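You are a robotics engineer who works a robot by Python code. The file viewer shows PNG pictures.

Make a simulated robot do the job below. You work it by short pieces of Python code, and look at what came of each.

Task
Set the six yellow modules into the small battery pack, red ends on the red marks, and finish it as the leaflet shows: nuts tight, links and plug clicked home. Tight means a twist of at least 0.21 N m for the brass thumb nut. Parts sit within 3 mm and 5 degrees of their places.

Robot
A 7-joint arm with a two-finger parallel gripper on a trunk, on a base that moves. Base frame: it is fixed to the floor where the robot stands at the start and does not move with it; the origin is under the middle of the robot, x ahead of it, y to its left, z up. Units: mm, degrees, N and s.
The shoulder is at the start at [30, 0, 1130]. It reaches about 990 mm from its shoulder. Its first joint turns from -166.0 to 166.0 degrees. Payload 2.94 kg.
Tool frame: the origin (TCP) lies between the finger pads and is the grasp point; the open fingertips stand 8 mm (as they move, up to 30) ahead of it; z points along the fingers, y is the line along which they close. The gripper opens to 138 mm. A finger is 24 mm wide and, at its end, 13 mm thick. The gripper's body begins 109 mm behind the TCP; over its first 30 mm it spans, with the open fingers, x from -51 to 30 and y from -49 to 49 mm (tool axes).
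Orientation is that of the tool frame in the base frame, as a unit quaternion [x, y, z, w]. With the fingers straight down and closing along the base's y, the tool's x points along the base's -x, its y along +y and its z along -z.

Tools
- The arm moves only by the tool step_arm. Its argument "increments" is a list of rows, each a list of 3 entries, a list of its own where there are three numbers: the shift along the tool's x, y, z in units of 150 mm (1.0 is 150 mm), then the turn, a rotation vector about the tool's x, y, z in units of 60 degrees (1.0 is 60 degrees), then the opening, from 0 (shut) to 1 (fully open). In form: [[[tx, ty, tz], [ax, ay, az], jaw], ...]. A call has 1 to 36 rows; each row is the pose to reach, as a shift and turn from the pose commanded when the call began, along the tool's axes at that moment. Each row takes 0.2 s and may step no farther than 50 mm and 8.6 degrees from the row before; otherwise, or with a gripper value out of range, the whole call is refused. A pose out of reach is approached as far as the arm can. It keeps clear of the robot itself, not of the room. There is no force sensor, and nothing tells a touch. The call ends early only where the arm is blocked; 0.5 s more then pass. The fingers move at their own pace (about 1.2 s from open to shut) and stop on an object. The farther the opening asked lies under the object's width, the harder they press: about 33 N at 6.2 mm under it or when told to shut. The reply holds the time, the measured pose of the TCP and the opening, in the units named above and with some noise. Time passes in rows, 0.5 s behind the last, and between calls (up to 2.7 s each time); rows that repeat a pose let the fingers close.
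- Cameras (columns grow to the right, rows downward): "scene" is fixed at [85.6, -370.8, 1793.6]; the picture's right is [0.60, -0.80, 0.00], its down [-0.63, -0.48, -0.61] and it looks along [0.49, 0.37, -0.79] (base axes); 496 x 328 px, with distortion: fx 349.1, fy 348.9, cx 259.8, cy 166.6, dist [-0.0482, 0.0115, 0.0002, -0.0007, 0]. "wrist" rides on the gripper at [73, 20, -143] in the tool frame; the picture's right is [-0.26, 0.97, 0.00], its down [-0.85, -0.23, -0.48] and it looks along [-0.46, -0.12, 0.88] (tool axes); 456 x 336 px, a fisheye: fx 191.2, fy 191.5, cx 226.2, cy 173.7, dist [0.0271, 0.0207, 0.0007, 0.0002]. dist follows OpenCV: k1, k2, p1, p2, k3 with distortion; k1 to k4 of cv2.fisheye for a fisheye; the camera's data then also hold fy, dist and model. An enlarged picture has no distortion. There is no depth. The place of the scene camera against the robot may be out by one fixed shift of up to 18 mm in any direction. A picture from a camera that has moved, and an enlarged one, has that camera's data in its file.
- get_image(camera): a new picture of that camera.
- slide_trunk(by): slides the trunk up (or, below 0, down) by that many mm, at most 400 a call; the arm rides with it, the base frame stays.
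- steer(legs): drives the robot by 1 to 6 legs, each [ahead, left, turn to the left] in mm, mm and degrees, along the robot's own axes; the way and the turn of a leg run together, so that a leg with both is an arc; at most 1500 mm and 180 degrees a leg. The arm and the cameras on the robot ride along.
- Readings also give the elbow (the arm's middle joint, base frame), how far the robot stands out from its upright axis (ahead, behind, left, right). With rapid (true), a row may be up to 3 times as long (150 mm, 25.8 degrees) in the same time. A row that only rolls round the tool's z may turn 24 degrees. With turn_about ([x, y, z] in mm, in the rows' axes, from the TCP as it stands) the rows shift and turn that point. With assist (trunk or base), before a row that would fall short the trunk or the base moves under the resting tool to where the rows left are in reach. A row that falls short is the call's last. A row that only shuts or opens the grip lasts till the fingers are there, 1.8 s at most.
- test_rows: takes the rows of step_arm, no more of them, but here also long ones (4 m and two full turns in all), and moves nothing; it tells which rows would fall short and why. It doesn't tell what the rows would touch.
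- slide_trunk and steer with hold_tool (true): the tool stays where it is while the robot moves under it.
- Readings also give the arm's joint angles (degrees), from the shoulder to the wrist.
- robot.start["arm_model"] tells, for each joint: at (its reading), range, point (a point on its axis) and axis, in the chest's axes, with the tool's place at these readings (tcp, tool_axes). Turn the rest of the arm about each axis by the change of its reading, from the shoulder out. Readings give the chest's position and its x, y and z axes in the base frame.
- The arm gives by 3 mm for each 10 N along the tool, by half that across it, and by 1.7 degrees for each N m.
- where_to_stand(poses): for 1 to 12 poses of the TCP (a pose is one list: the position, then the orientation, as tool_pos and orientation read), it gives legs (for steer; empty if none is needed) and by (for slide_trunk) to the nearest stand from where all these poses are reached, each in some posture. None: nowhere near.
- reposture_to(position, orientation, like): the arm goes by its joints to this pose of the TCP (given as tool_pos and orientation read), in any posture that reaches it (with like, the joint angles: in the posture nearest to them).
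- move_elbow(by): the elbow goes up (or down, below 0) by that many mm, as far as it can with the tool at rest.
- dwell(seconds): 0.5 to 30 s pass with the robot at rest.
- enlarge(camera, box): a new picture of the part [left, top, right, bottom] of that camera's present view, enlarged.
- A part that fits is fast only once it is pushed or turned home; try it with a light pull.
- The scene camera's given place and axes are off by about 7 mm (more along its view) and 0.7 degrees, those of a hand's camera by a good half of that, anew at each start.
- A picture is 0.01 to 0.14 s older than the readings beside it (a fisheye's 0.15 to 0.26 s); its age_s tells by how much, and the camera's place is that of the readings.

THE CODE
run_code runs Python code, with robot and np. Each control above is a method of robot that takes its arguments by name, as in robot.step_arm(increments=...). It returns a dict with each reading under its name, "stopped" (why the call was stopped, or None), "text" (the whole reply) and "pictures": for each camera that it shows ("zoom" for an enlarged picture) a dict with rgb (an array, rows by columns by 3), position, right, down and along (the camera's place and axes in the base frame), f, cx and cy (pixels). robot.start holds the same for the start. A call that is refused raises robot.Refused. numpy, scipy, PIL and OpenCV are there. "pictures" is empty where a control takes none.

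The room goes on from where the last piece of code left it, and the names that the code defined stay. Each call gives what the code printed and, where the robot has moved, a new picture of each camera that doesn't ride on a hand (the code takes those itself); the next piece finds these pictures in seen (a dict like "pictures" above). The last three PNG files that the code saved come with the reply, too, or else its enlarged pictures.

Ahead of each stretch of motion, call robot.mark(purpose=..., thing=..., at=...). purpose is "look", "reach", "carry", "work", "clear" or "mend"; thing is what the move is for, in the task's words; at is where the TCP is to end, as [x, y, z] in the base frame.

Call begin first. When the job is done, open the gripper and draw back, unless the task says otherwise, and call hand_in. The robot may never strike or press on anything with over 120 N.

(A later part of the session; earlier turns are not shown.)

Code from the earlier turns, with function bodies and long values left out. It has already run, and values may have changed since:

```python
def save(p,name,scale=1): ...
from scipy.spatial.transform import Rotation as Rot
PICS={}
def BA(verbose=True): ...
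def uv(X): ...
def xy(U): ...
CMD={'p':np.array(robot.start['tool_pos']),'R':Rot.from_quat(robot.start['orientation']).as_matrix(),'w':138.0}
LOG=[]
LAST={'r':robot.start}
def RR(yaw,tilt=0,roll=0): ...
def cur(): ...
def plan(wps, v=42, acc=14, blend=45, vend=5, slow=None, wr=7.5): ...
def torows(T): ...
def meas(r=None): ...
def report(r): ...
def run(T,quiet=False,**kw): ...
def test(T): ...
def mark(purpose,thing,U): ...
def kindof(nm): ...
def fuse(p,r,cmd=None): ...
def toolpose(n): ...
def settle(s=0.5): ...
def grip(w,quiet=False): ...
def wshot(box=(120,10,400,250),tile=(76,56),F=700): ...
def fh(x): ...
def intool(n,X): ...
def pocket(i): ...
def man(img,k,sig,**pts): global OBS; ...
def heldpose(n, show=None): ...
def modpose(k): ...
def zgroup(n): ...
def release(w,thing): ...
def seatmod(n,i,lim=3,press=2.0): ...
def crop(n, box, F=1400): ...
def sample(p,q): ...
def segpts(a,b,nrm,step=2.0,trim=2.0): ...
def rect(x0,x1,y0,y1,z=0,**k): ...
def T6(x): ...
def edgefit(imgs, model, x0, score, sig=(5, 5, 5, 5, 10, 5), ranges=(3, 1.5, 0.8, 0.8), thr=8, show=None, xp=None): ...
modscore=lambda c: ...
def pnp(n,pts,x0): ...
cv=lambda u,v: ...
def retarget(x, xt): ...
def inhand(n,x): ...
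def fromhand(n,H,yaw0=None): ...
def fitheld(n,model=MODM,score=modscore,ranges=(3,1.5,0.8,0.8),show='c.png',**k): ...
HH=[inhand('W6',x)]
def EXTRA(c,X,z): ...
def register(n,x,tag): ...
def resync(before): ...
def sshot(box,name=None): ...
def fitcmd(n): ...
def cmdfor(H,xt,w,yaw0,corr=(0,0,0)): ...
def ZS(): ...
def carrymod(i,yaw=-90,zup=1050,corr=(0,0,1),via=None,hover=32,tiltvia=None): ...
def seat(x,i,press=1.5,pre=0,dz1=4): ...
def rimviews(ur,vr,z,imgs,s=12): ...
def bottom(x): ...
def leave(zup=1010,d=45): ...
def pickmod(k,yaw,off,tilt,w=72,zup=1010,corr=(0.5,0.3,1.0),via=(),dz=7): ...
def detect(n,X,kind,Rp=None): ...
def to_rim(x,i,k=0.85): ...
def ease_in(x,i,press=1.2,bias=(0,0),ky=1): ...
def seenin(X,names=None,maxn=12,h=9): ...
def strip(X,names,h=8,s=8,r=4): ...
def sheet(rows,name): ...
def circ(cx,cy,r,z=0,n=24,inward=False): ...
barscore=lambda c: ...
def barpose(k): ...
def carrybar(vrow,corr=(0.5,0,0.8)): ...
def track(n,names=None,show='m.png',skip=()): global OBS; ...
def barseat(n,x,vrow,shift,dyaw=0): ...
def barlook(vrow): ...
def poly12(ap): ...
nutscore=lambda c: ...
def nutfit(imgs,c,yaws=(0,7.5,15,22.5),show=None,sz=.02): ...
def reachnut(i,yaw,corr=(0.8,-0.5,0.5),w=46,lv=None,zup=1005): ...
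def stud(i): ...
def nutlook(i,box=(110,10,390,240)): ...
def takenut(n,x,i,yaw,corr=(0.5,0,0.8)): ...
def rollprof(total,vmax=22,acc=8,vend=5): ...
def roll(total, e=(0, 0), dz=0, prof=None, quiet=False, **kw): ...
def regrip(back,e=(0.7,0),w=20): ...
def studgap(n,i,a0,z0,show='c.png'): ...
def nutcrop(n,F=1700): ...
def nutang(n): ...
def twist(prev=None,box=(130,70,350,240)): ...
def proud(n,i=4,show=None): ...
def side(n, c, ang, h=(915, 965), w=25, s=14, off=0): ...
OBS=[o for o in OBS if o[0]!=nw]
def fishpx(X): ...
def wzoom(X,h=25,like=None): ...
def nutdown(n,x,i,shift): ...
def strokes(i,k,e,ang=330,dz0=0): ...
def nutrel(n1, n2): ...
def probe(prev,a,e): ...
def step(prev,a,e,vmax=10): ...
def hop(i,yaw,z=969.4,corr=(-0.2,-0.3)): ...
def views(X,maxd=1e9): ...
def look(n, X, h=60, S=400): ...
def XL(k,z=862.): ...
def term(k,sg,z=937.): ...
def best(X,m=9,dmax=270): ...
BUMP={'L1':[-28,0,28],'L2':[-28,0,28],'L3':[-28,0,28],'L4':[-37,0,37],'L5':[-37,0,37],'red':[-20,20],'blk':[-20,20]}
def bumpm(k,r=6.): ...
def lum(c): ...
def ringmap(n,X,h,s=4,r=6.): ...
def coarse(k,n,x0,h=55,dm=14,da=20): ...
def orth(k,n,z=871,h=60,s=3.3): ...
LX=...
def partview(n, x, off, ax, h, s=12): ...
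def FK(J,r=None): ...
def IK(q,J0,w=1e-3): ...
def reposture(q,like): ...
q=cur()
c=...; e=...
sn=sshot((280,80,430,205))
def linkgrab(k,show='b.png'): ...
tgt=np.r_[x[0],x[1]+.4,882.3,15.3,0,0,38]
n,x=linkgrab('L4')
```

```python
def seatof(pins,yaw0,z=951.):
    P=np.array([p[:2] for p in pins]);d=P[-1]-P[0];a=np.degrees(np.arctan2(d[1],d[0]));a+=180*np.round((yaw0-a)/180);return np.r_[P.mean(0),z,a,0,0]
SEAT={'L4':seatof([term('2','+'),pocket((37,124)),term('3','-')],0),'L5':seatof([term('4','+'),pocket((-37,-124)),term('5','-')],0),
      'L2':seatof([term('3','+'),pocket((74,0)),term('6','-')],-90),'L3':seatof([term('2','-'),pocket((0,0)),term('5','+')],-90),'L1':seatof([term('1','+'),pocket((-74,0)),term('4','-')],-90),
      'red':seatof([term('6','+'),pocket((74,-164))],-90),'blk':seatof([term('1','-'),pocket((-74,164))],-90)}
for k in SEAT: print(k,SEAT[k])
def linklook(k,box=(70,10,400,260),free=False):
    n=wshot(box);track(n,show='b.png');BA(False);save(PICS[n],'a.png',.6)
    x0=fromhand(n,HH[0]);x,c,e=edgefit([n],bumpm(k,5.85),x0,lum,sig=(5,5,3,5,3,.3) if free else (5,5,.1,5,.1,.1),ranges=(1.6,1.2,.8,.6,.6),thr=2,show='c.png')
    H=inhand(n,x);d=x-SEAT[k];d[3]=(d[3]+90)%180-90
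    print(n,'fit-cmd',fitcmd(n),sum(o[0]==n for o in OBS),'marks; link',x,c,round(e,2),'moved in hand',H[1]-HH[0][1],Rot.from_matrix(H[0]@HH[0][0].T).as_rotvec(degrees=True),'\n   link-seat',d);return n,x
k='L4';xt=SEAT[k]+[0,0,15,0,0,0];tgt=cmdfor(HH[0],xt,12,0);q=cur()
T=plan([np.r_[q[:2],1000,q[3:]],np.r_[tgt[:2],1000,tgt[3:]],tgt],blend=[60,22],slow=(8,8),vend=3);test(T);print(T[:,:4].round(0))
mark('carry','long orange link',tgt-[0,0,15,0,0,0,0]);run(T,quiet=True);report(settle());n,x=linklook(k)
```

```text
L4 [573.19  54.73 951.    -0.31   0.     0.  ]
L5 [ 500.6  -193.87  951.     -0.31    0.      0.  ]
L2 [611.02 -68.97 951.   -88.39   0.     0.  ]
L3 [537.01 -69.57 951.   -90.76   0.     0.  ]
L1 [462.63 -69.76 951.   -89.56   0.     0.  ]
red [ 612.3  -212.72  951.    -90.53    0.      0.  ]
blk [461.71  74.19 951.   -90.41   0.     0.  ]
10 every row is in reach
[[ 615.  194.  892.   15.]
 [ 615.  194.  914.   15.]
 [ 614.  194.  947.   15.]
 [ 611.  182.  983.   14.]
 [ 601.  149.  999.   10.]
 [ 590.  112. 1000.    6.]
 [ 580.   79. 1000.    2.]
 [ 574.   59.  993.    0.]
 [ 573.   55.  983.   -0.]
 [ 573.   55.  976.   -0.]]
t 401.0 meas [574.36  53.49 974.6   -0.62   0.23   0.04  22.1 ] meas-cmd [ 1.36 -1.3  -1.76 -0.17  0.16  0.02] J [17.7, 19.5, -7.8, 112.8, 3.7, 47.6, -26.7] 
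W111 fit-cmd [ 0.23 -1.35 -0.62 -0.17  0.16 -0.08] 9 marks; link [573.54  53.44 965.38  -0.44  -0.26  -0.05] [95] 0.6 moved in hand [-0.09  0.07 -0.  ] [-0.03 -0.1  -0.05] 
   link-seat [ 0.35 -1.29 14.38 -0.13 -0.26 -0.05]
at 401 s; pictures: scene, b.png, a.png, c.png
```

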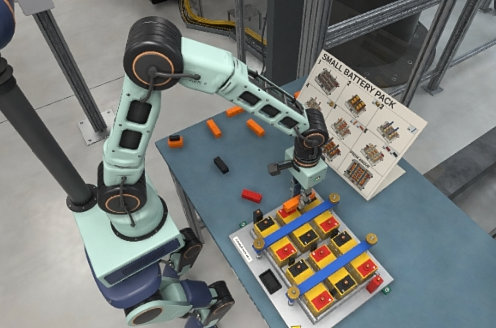

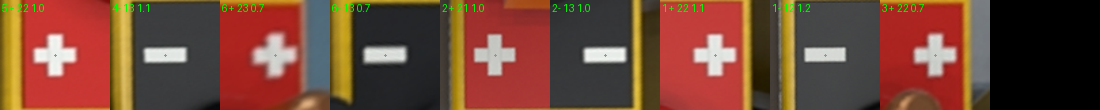

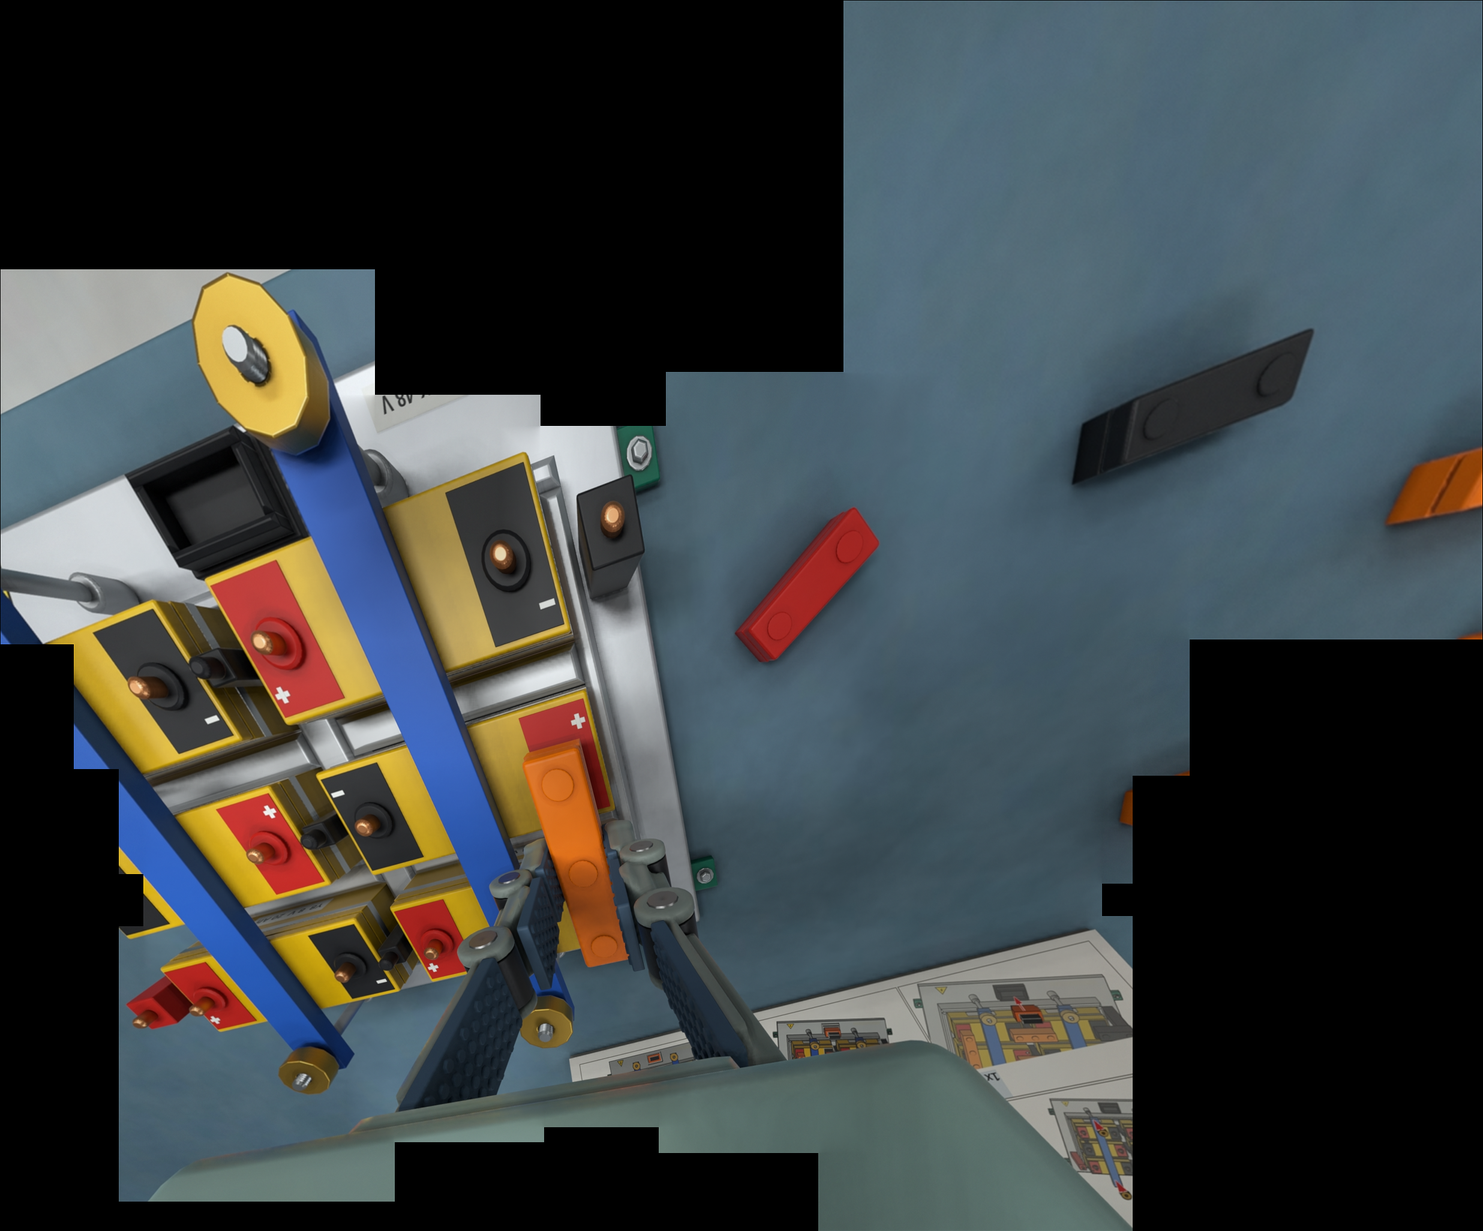

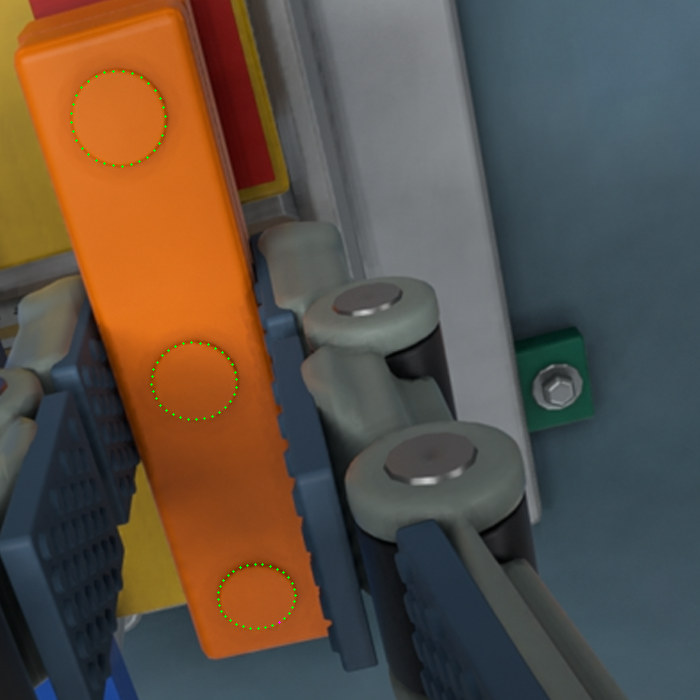

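```python
def linkdown(k,n,x,push=5,g=.7,free=True):
    q=cur();d=x-SEAT[k];d[3]=(d[3]+90)%180-90;d0=fitcmd(n)[2];gap=d[2]
    q1=q.copy();q1[:2]-=g*d[:2];q1[3]-=d[3]*g;q1[2]-=max(1,gap-12);q2=q1.copy();q2[2]=q[2]-gap+4.5
    run(np.vstack([plan([q1],v=3,acc=3,vend=2),np.linspace(q1,q2,4)[1:]]))
    if meas()[2]-cur()[2]-d0>2.8: print('CAUGHT');settle();return linklook(k,free=True)
    q3=q2.copy();q3[2]=q[2]-gap-push;mark('work',NAME[k],q3);run(plan([q3],v=4,acc=4,vend=2),quiet=True);report(settle());return linklook(k,free=free)
NAME={'L1':'short orange link','L2':'short orange link','L3':'short orange link','L4':'long orange link','L5':'long orange link','red':'red link','blk':'black link'}
n,x=linkdown(k,n,x,push=5,free=False)
```

```text
t 402.3 meas [572.65  55.   966.2   -0.51   0.36  -0.05  22.1 ] meas-cmd [-0.11 -0.7  -0.28 -0.15  0.29 -0.07] J [17.7, 20.2, -7.7, 113.7, 3.9, 46.0, -26.6] 
t 403.6 meas [574.55  54.73 960.7   -0.62  -0.     0.    22.1 ] meas-cmd [ 1.8  -0.96  3.72 -0.26 -0.07 -0.02] J [17.7, 21.0, -7.6, 113.5, 3.9, 45.6, -26.7] 
W112 fit-cmd [ 0.41 -0.99  4.8  -0.25  0.07 -0.1 ] 9 marks; link [573.47  54.68 951.39  -0.43  -0.14  -0.08] [96] 0.64 moved in hand [-0.11  0.05  0.02] [-0.02 -0.06 -0.04] 
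   link-seat [ 0.28 -0.05  0.39 -0.12 -0.14 -0.08]
at 404 s; pictures: scene, b.png, a.png, c.png
```

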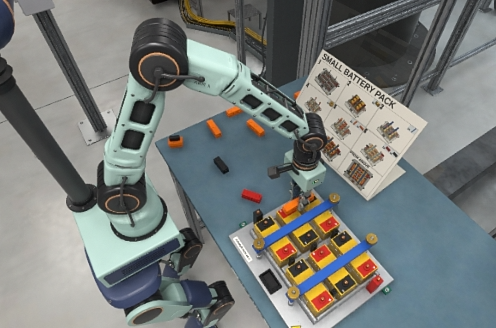

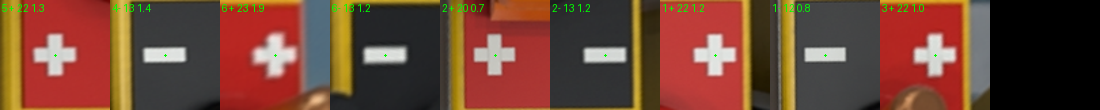

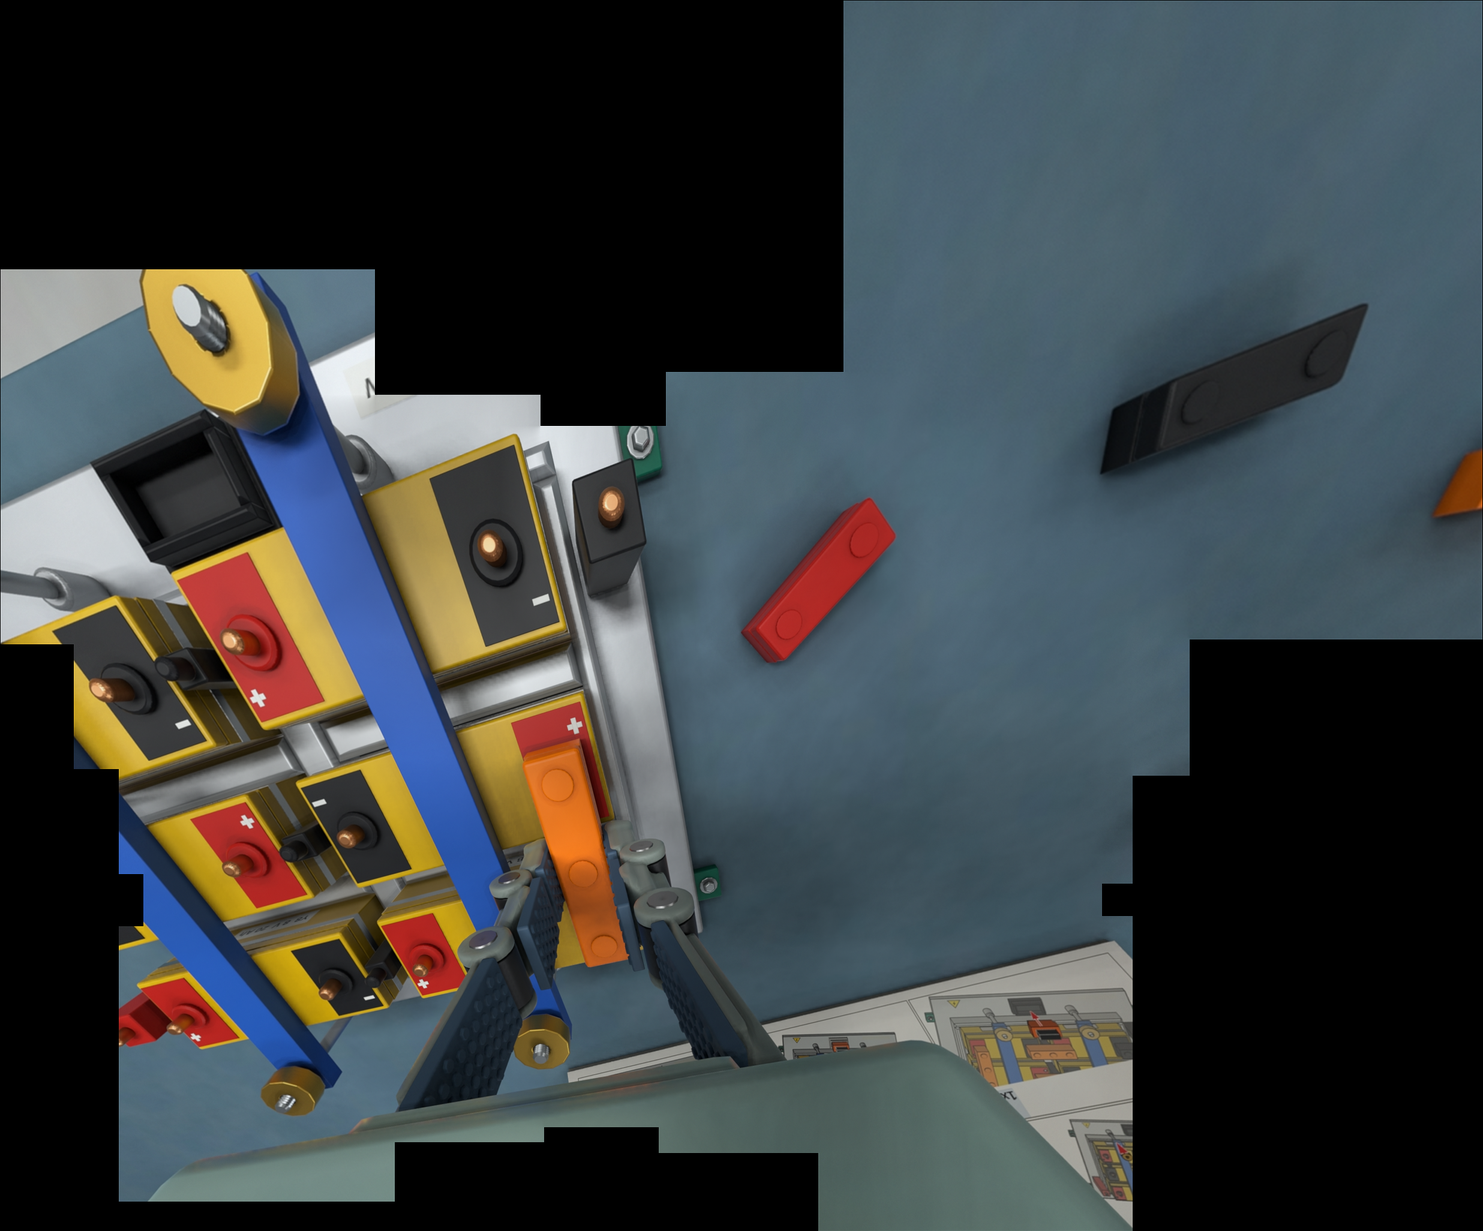

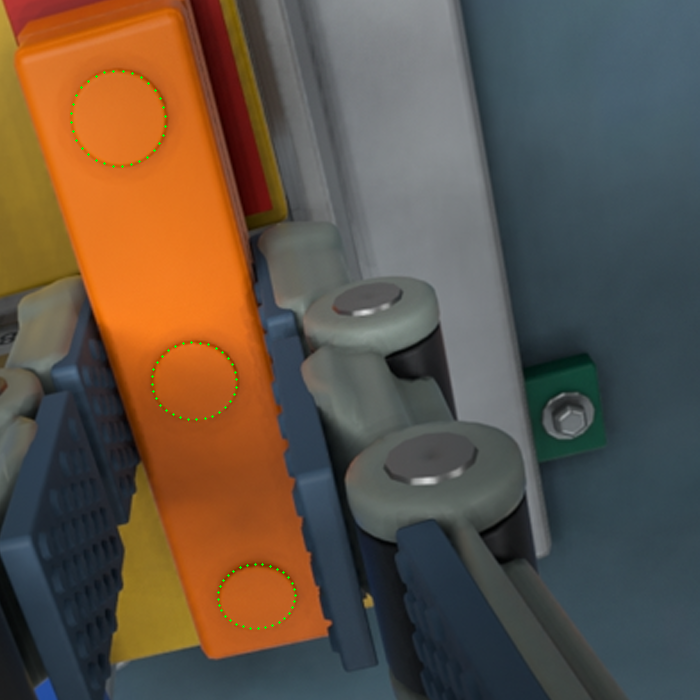

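```python
q=cur();q[2]-=5;run(plan([q],v=3,acc=3,vend=2),quiet=True);report(settle());n,x=linklook(k,box=(110,40,330,250))
```

```text
t 404.7 meas [574.42  54.79 960.6   -0.62   0.36  -0.05  22.1 ] meas-cmd [ 1.67 -0.9   8.62 -0.26  0.29 -0.07] J [17.7, 21.1, -7.6, 113.5, 3.9, 45.4, -26.7] 
W113 fit-cmd [ 0.49 -0.94  9.59 -0.25  0.23 -0.24] 5 marks; link [573.63  54.67 951.14  -0.45  -0.22  -0.22] [96] 0.63 moved in hand [-0.16  0.02  0.07] [-0.03  0.01 -0.02] 
   link-seat [ 0.44 -0.06  0.14 -0.14 -0.22 -0.22]
at 405 s; pictures: scene, b.png, a.png, c.png
```

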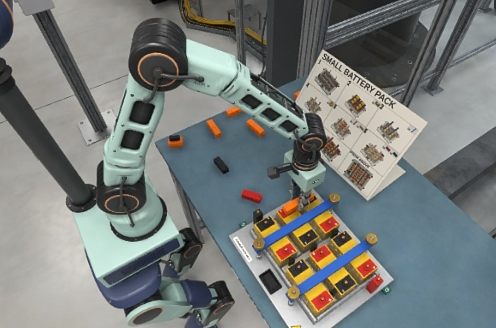

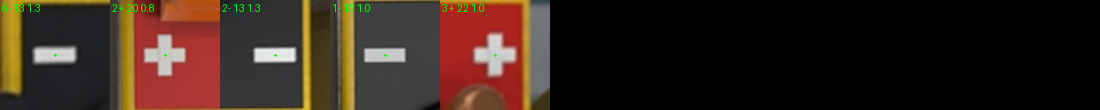

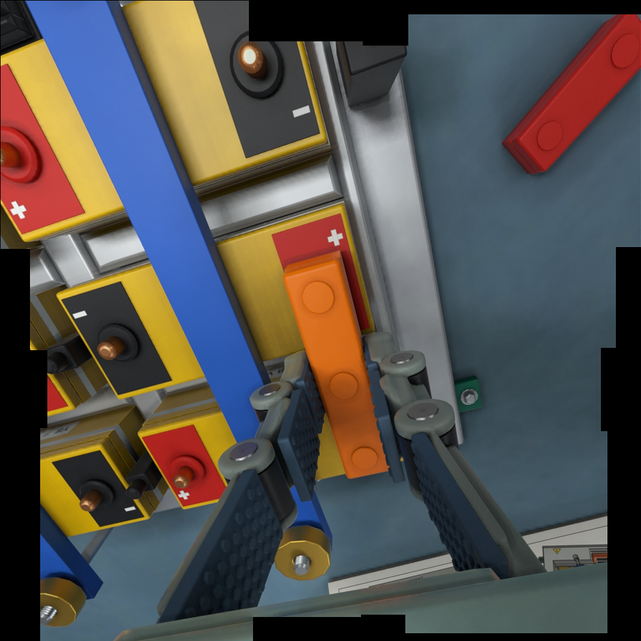

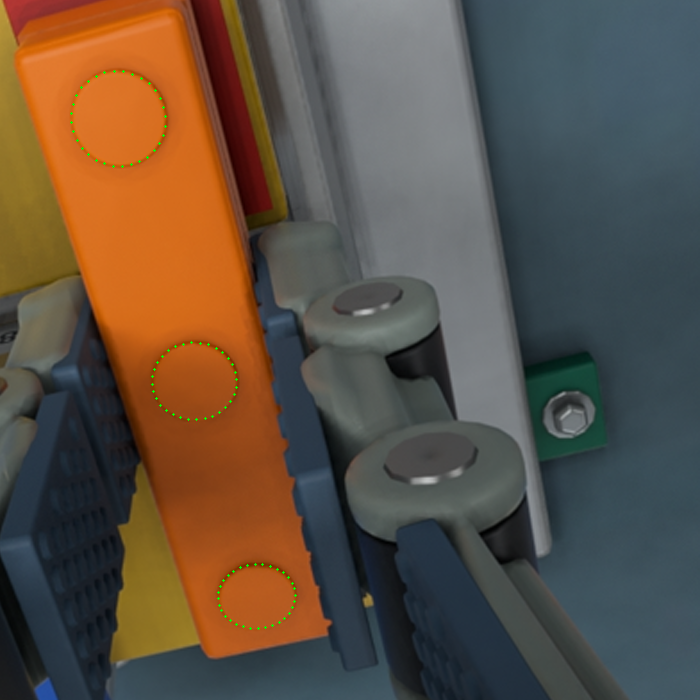

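```python
def pull(k,n,d0,up=2.5):
    q=cur();q[2]+=fitcmd(n)[2]-d0+up;mark('work',NAME[k],q);run(plan([q],v=6,acc=5,vend=2),quiet=True);report(settle());return linklook(k,box=(110,40,330,250))
n,x=pull(k,n,-0.6)
```

```text
t 406.1 meas [573.46  55.4  965.7   -0.39   0.25  -0.07  22.1 ] meas-cmd [ 0.7  -0.3   1.03 -0.03  0.18 -0.09] J [17.6, 20.4, -7.7, 113.7, 3.7, 45.9, -26.5] 
W114 fit-cmd [ 0.15 -0.07  0.59 -0.2   0.21 -0.14] 5 marks; link [573.27  55.56 954.82  -0.4   -0.2   -0.12] [96] 0.61 moved in hand [-0.14  0.02  0.07] [-0.03  0.   -0.01] 
   link-seat [ 0.08  0.83  3.82 -0.1  -0.2  -0.12]
at 406 s; pictures: scene, b.png, a.png, c.png
```

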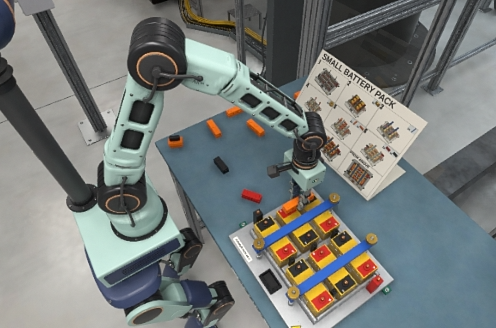

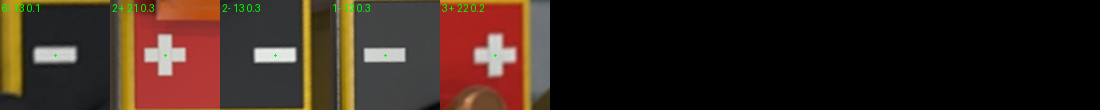

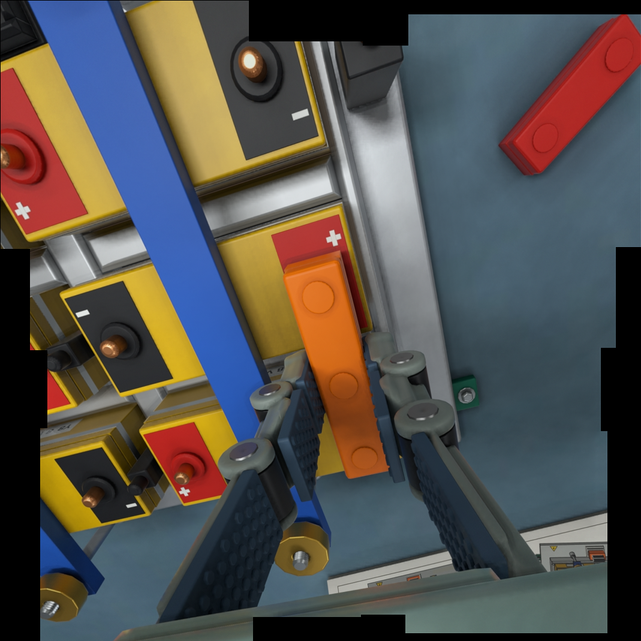

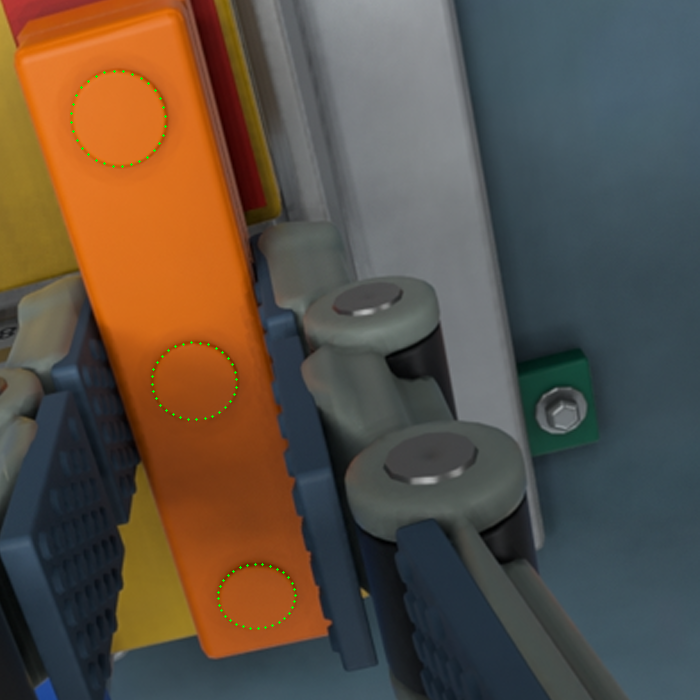

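```python
X=np.r_[pocket((74,-164))[:2],928.2];ims=best(X)
print(ims)
save(np.vstack([np.hstack([side(n_,X,a,h=(918,942),w=14,s=20,off=o) for n_,a,o in [('W63',0.4,10),('W66',90.4,10),('W58',90.4,10)]]),
 np.hstack([side(n_,np.r_[pocket(l)[:2],928],a,h=(918,942),w=14,s=20,off=o) for n_,l,a,o in [('W84',(-74,0),180.4,5.5),('W94',(0,0),0.4,5.5),('W103',(-74,0),90.4,5.5)]]),
 np.hstack([side(n_,t_,a,h=(918,942),w=14,s=20,off=o) for n_,t_,a,o in [('W84',term('1','+'),-145,0),('W103',term('4','-'),88,0),('W79',term('1','+'),-97,0)]])]),'a.png')
for k_,s_ in [('1','+'),('4','-'),('6','+'),('3','+')]:
    X=term(k_,s_,928.);ims=[a for a in best(X,12) if a not in('W78','W44','W53','W67','W66','W72')]
    print(k_,edgefit(ims,circ(0,0,9,0,n=40),np.r_[X,0,0,0],lum,sig=(1,1,3,.01,.01,.01),ranges=(1.5,.8,.6),thr=3))
```

```text
['W48', 'W63', 'W53', 'W52', 'W60', 'W66', 'W58', 'W65', 'W64']
1 (array([462.27, -41.61, 927.86,   0.  ,  -0.  ,  -0.  ]), [36, 29, 22, 23, 25, 31, 36, 36, 17, 17, 17, 18], 0.36933185666487933)
4 (array([462.77, -97.71, 928.08,   0.  ,  -0.  ,  -0.  ]), [14, 13, 20, 27, 25, 28, 21, 20, 16, 33, 25], 0.45652205938485696)
6 (array([ 612.54, -192.48,  928.04,    0.  ,    0.  ,   -0.  ]), [18, 18, 19, 18, 20, 7, 18, 24, 21, 25], 0.4242026425936046)
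3 (array([610.25, -41.38, 927.72,   0.  ,  -0.  ,   0.  ]), [32, 24, 25, 27, 23, 26, 22, 18, 18, 24], 0.40011485607229175)
at 406 s; pictures: a.png
```

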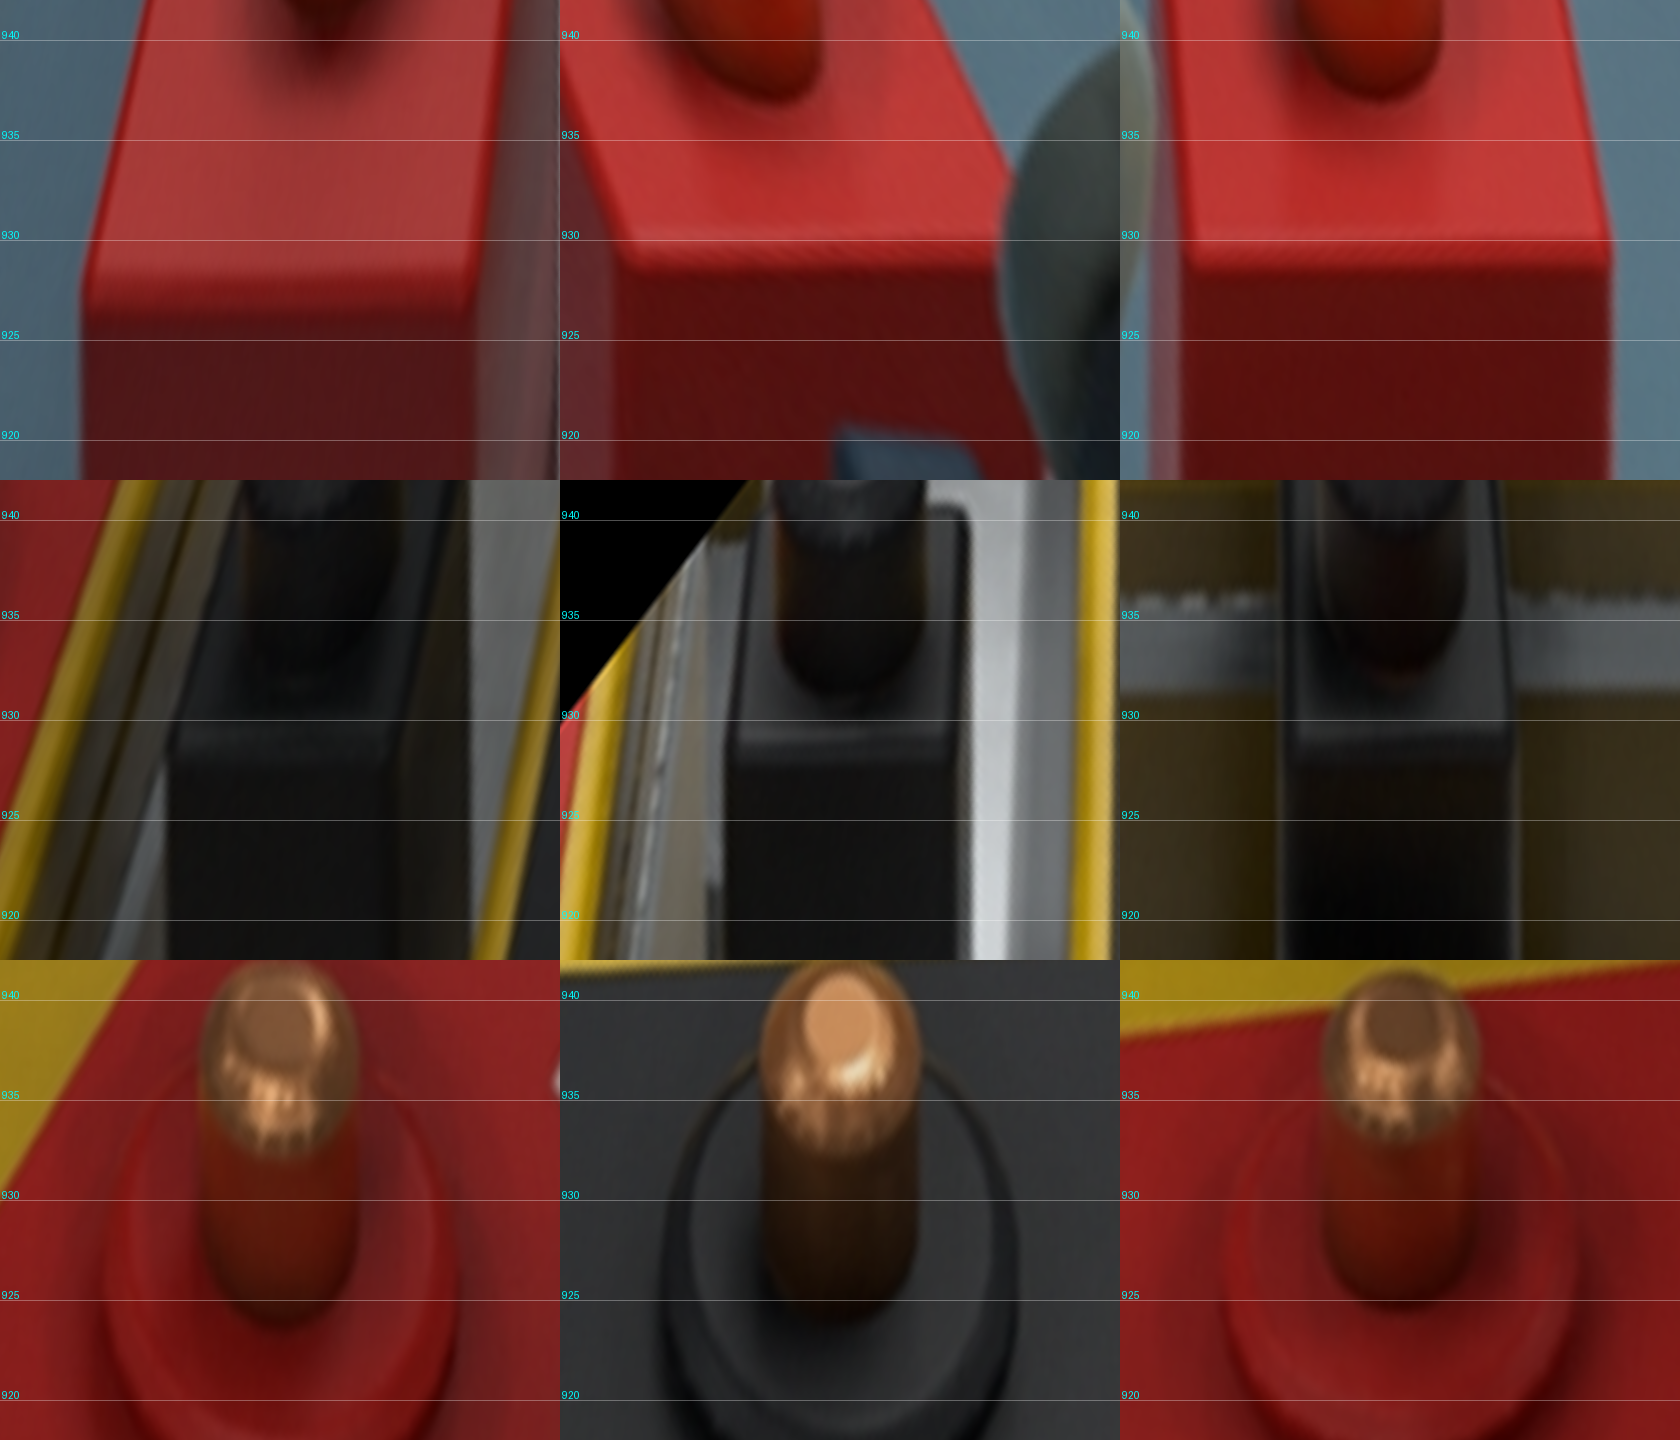

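```python
def depth(k,box=(150,40,320,220)):
    n=wshot(box);track(n,show=None);BA(False);x=fromhand(n,HH[0]);d=x-SEAT[k];d[3]=(d[3]+90)%180-90
    print(n,'cmd z %.1f'%cur()[2],'fit-cmd',fitcmd(n)[:3].round(2),'read-cmd %.1f'%(meas()[2]-cur()[2]),sum(o[0]==n for o in OBS),'marks; link-seat',d.round(2));return n,x
q=cur();zs=q[2]-3.82+1.2   # command at which the free link reaches its seat on the way down
mark('mend','long orange link',np.r_[q[:2],zs+13])
up=q.copy();up[2]=zs+12.5;up[1]-=0.3;run(plan([up],v=5,acc=4,vend=2),quiet=True)
mark('work','long orange link',np.r_[up[:2],zs])
for dz in (3,1,-1,-3,-6):
    t_=up.copy();t_[2]=zs+dz;run(plan([t_],v=4,acc=3,vend=2),quiet=True);n,x=depth(k)
```

```text
W115 cmd z 965.0 fit-cmd [ 0.13 -0.61  1.36] read-cmd 0.4 3 marks; link-seat [-0.07 -0.03  5.05 -0.22 -0.26 -0.1 ]
W116 cmd z 963.0 fit-cmd [ 0.07 -0.09  1.97] read-cmd 1.8 3 marks; link-seat [-0.12  0.5   3.66 -0.22 -0.29 -0.08]
W117 cmd z 961.0 fit-cmd [ 0.01 -0.02  2.96] read-cmd 1.6 3 marks; link-seat [-0.17  0.55  2.65 -0.21 -0.37 -0.2 ]
W118 cmd z 959.0 fit-cmd [ 0.03 -0.17  3.56] read-cmd 2.5 3 marks; link-seat [-0.16  0.43  1.25 -0.2  -0.33 -0.03]
W119 cmd z 956.0 fit-cmd [ 0.26 -0.7   5.65] read-cmd 5.5 3 marks; link-seat [ 0.07 -0.11  0.33 -0.18 -0.35 -0.06]
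at 410 s; pictures: scene, 2524_zoom.png, 2525_zoom.png, 2526_zoom.png
```

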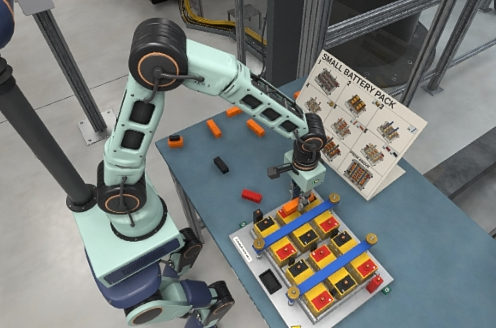

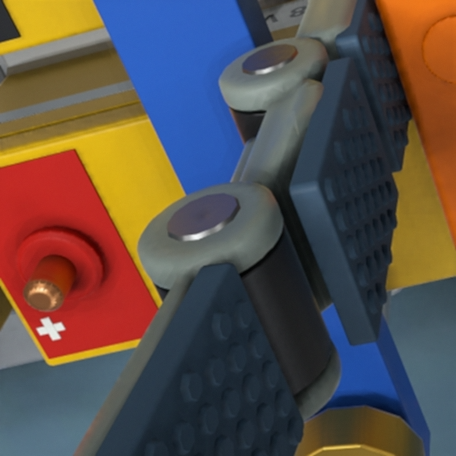

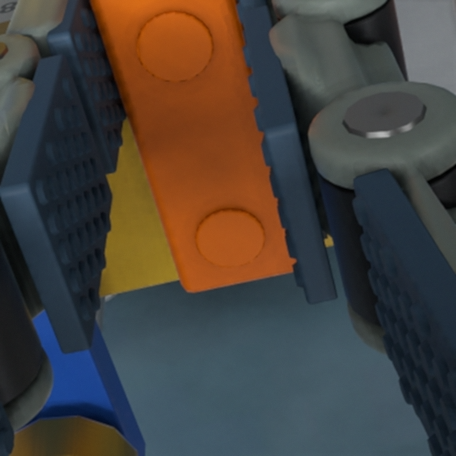

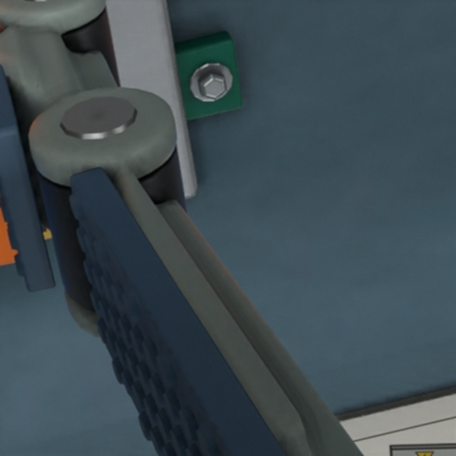

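```python
for zc in (953,961.3,963.0):
    t_=up.copy();t_[2]=zc;run(plan([t_],v=4,acc=3,vend=1.5),quiet=True);n,x=depth(k)
save(PICS[n],'a.png')
```

```text
W120 cmd z 953.0 fit-cmd [ 0.28 -0.71  8.73] read-cmd 8.5 3 marks; link-seat [ 0.1  -0.11  0.37 -0.2  -0.34 -0.06]
W121 cmd z 961.3 fit-cmd [ 0.27 -0.65  0.49] read-cmd 0.2 3 marks; link-seat [ 0.08 -0.06  0.43 -0.21 -0.33 -0.09]
W122 cmd z 963.0 fit-cmd [ 0.28 -0.65 -1.19] read-cmd -1.5 3 marks; link-seat [ 0.09 -0.06  0.45 -0.21 -0.31 -0.08]
at 412 s; pictures: scene, a.png
```

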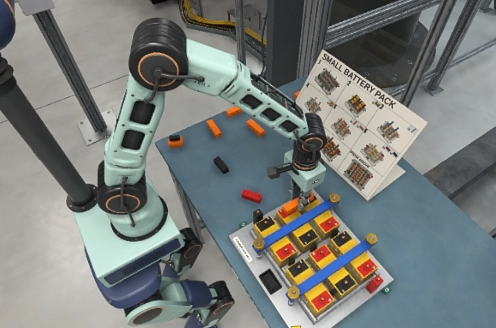

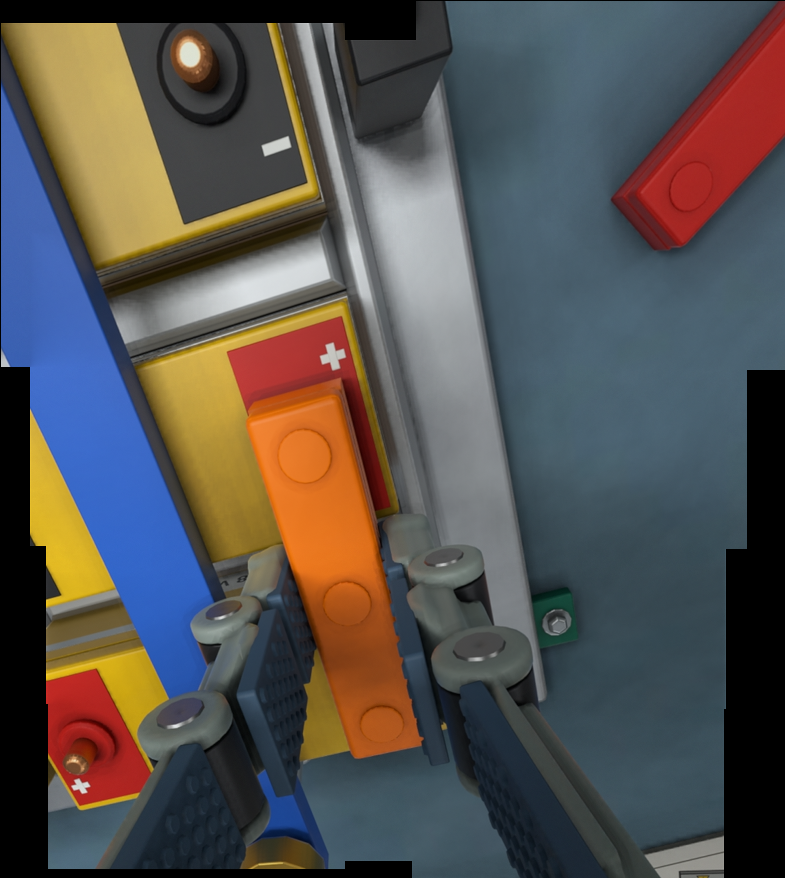

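```python
def linkfetch(k,yaw,prev,via=None,corr=(0,0),w=38,zup=1003,zc=965,go=True):
    x=LX[k];a=x[3]+180*np.round((yaw-x[3])/180);tgt=np.r_[x[0]+corr[0],x[1]+corr[1],882.3,a,0,0,w]
    if go: release(34,prev)
    q=cur();q[6]=34;wps=[np.r_[q[:2],zup+12,q[3:]]]+(via or [])+[np.r_[tgt[:2],zc,tgt[3:]],tgt]
    T=plan(wps,blend=[24]+[80]*len(via or [])+[50],slow=(12,10),vend=3);test(T)
    if not go: print(T[:,:5].round(0));return
    mark('reach',NAME[k],tgt);run(T,quiet=True);grip(12);report(settle());return linkgrab(k)
k='L2';linkfetch(k,-90,'long orange link',via=[[610,220,1015,-35,0,0,38]],go=False)
n,x=linkfetch(k,-90,'long orange link',via=[[610,220,1015,-35,0,0,38]])
```

```text
17 every row is in reach
[[ 573.   55.  974.   -0.    0.]
 [ 573.   56.  998.   -0.    0.]
 [ 579.   81. 1015.   -6.    0.]
 [ 586.  116. 1015.  -13.    0.]
 [ 594.  151. 1015.  -20.    0.]
 [ 602.  186. 1014.  -28.    0.]
 [ 611.  220. 1011.  -35.    0.]
 [ 619.  253. 1006.  -43.    0.]
 [ 628.  286.  999.  -50.    0.]
 [ 636.  319.  992.  -57.    0.]
 [ 645.  351.  984.  -65.    0.]
 [ 654.  384.  976.  -72.    0.]
 [ 662.  416.  961.  -79.    0.]
 [ 666.  430.  927.  -82.    0.]
 [ 666.  431.  903.  -83.    0.]
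 [ 666.  431.  890.  -83.    0.]
 [ 666.  431.  882.  -83.    0.]]
17 every row is in reach
t 417.3 meas [665.81 429.74 882.4  -82.61  -0.16  -0.02  21.9 ] meas-cmd [-0.49 -1.04  0.1  -0.04 -0.16 -0.02] J [-28.6, 40.9, -9.3, 95.1, 8.8, 44.7, 98.0] 
t 417.8 meas [665.81 429.74 882.4  -82.61  -0.16  -0.02  21.9 ] meas-cmd [-0.49 -1.04  0.1  -0.04 -0.16 -0.02] J [-28.6, 40.9, -9.3, 95.1, 8.8, 44.7, 98.0] 
W123 fit-cmd [-0.53 -0.89 -0.11  0.12 -0.18 -0.04] 0 link [665.58 430.54 870.23  97.37   0.    -0.  ] [96] 0.57 in hand [ 0.62 -0.1  11.96] [-179.82    0.18    0.04]
at 418 s; pictures: scene, b.png, a.png
```

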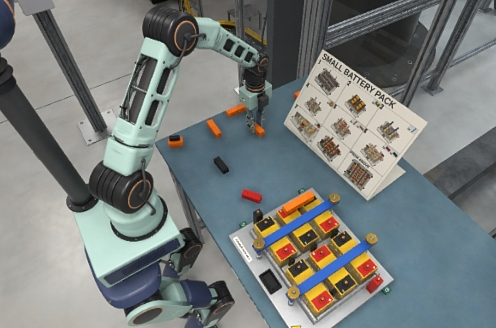

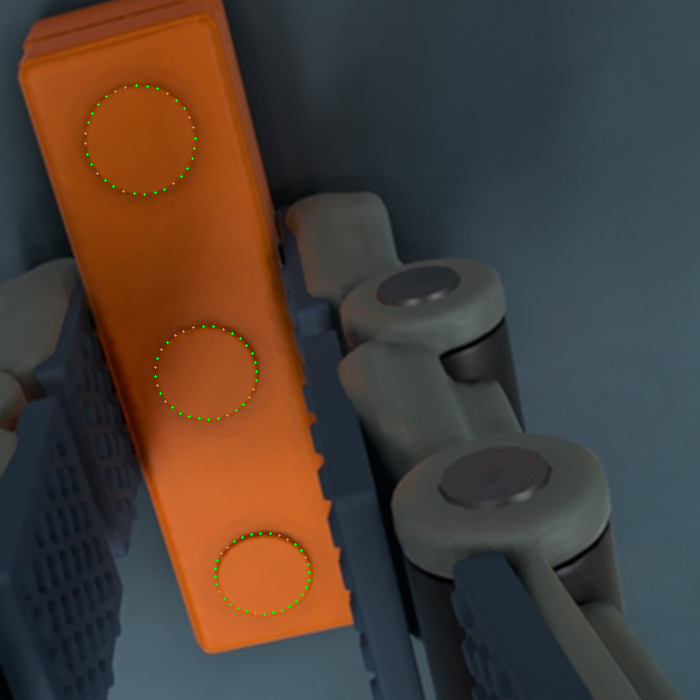

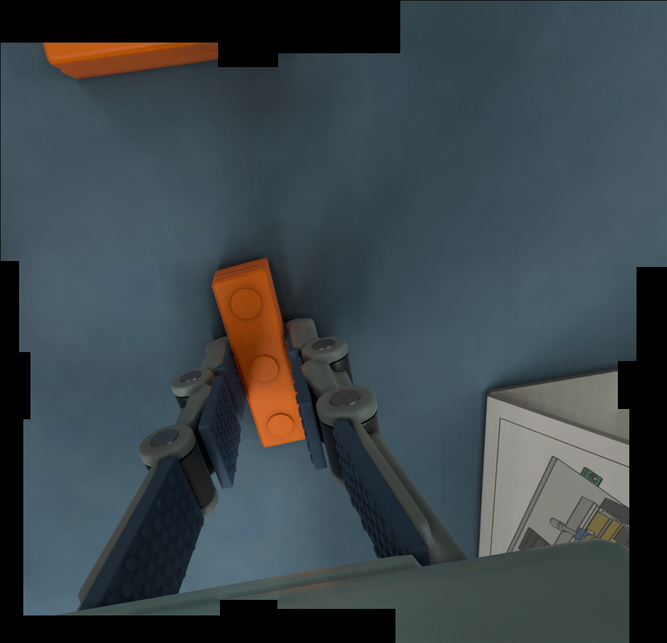

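```python
for nn,kk,x0 in [('W110','L4',[614.62,194.6,871.5,15.51,0,0]),('W123','L2',[665.58,430.54,871.5,-82.63,0,0])]:
    for r_ in (5.5,5.6,5.7,5.8,5.9):
        xx,c,e=edgefit([nn],bumpm(kk,r_),x0,lum,sig=(5,5,3,5,.01,.01),ranges=(1.4,.8,.6,.6),thr=2);print(nn,r_,xx,c,round(e,2),inhand(nn,xx)[1])
```

```text
W110 5.5 [614.07 194.62 873.2   15.54   0.    -0.  ] [95] 0.46 [0.34 0.11 9.18]
W110 5.6 [614.25 194.63 872.85  15.54   0.    -0.  ] [95] 0.22 [0.17 0.07 9.53]
W110 5.7 [614.33 194.62 872.65  15.53  -0.     0.  ] [95] 0.25 [0.09 0.04 9.73]
W110 5.8 [614.48 194.6  872.35  15.52  -0.     0.  ] [94] 0.49 [-0.05 -0.02 10.03]
W110 5.9 [614.71 194.51 871.91  15.43  -0.     0.  ] [91] 0.61 [-0.25 -0.17 10.47]
W123 5.5 [665.7  431.16 871.65 -82.49   0.    -0.  ] [96] 0.38 [ 1.22  0.11 10.54]
W123 5.6 [665.67 430.92 871.16 -82.5    0.    -0.  ] [96] 0.19 [ 0.99  0.04 11.04]
W123 5.7 [665.64 430.77 870.8  -82.54  -0.     0.  ] [96] 0.23 [ 0.84 -0.01 11.39]
W123 5.8 [665.59 430.58 870.32 -82.6   -0.     0.  ] [96] 0.4 [ 0.66 -0.08 11.87]
W123 5.9 [665.52 430.3  869.6  -82.7   -0.     0.  ] [90] 0.59 [ 0.38 -0.19 12.6 ]
at 418 s; pictures: none, as the robot has not moved
```

```python
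def bumpm(k,r=None): return sum([circ(b,0,5.63,0,n=32) for b in BUMP[k]],[])
def linkgrab(k,show='b.png',n=None,yaw=None):
    if n is None: n=wshot((130,50,360,250));track(n,show=None);BA(False)
    q=cur();x0=np.r_[LX[k][:2],871.5,q[3],0,0]
    Rt,pt=toolpose(n);R,t=T6(x0);t=t-Rt[:,1]*((t-pt)@Rt[:,1]);x0[:2]=uv(t)[:2]
    xf,c,e=edgefit([n],bumpm(k),x0,lum,sig=(5,5,3,5,.01,.01),ranges=(2.4,1.6,1,.6,.6),thr=2);x0=xf.copy();x0[2]=871.5+.35*(xf[2]-871.5)
    x,c,e=edgefit([n],bumpm(k),x0,lum,sig=(5,5,.01,5,.01,.01),ranges=(1.2,.8,.6,.6),thr=2,show=show);H=inhand(n,x);HH[0]=H;save(PICS[n],'a.png',.6)
    print(n,'fit-cmd',fitcmd(n),sum(o[0]==n for o in OBS),'free z %.2f'%xf[2],'link',x,c,round(e,2),'in hand',H[1],Rot.from_matrix(H[0]@np.diag([-1.,1,-1])).as_euler('ZYX',degrees=True));return n,x
n,x=linkgrab('L2',n='W123')
for kk in SEAT: SEAT[kk][2]=951.4
def linkcarry(k,via=None,zt=1012,corr=(0,0,0),go=True,hov=15):
    q=cur();xt=SEAT[k]+[0,0,hov,0,0,0];tgt=cmdfor(HH[0],xt,12,xt[3],corr)
    T=plan([np.r_[q[:2],965,q[3:]]]+(via or [])+[np.r_[tgt[:2],zt,tgt[3:]],tgt],blend=[55]+[80]*len(via or [])+[26],slow=(8,8),vend=3);test(T)
    if not go: print(T[:,:5].round(0));return
    mark('carry',NAME[k],tgt-[0,0,hov,0,0,0,0]);run(T,quiet=True);report(settle());return linklook(k)
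via=[[635,170,1012,-86,0,0,12]]
linkcarry('L2',via,go=False)
n,x=linkcarry('L2',via)
```

```text
W123 fit-cmd [-0.53 -0.89 -0.11  0.12 -0.18 -0.04] 0 free z 871.05 link [665.68 431.   871.34 -82.51   0.    -0.  ] [96] 0.23 in hand [ 1.06  0.06 10.85] [ 0.07 -0.18 -0.04]
18 every row is in reach
[[ 666.  431.  893.  -83.    0.]
 [ 666.  431.  916.  -83.    0.]
 [ 665.  420.  950.  -83.    0.]
 [ 661.  387.  972.  -83.    0.]
 [ 656.  347.  980.  -84.    0.]
 [ 652.  308.  987.  -84.    0.]
 [ 647.  268.  994.  -85.    0.]
 [ 642.  229. 1001.  -85.   -0.]
 [ 637.  189. 1007.  -86.   -0.]
 [ 633.  148. 1010.  -86.   -0.]
 [ 629.  108. 1012.  -87.   -0.]
 [ 625.   68. 1012.  -87.   -0.]
 [ 621.   27. 1012.  -87.   -0.]
 [ 617.  -13. 1012.  -88.   -0.]
 [ 613.  -50. 1012.  -88.   -0.]
 [ 611.  -69.  996.  -88.   -0.]
 [ 611.  -70.  984.  -88.   -0.]
 [ 611.  -70.  977.  -88.   -0.]]
18 every row is in reach
t 422.4 meas [609.38 -70.07 978.2  -88.5   -0.13  -0.19  21.9 ] meas-cmd [-1.62  0.01  0.95 -0.18  0.04 -0.14] J [19.4, 33.5, -21.7, 92.1, 13.9, 57.3, 43.5] 
W124 fit-cmd [-1.32  0.04  0.48 -0.26  0.18 -0.26] 8 marks; link [609.68 -69.06 966.81 -88.63  -0.11  -0.26] [96] 0.15 moved in hand [-0.09  0.03  0.07] [ 0.    0.07 -0.02] 
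   link-seat [-1.34 -0.09 15.41 -0.24 -0.11 -0.26]
at 422 s; pictures: scene, b.png, a.png, c.png
```

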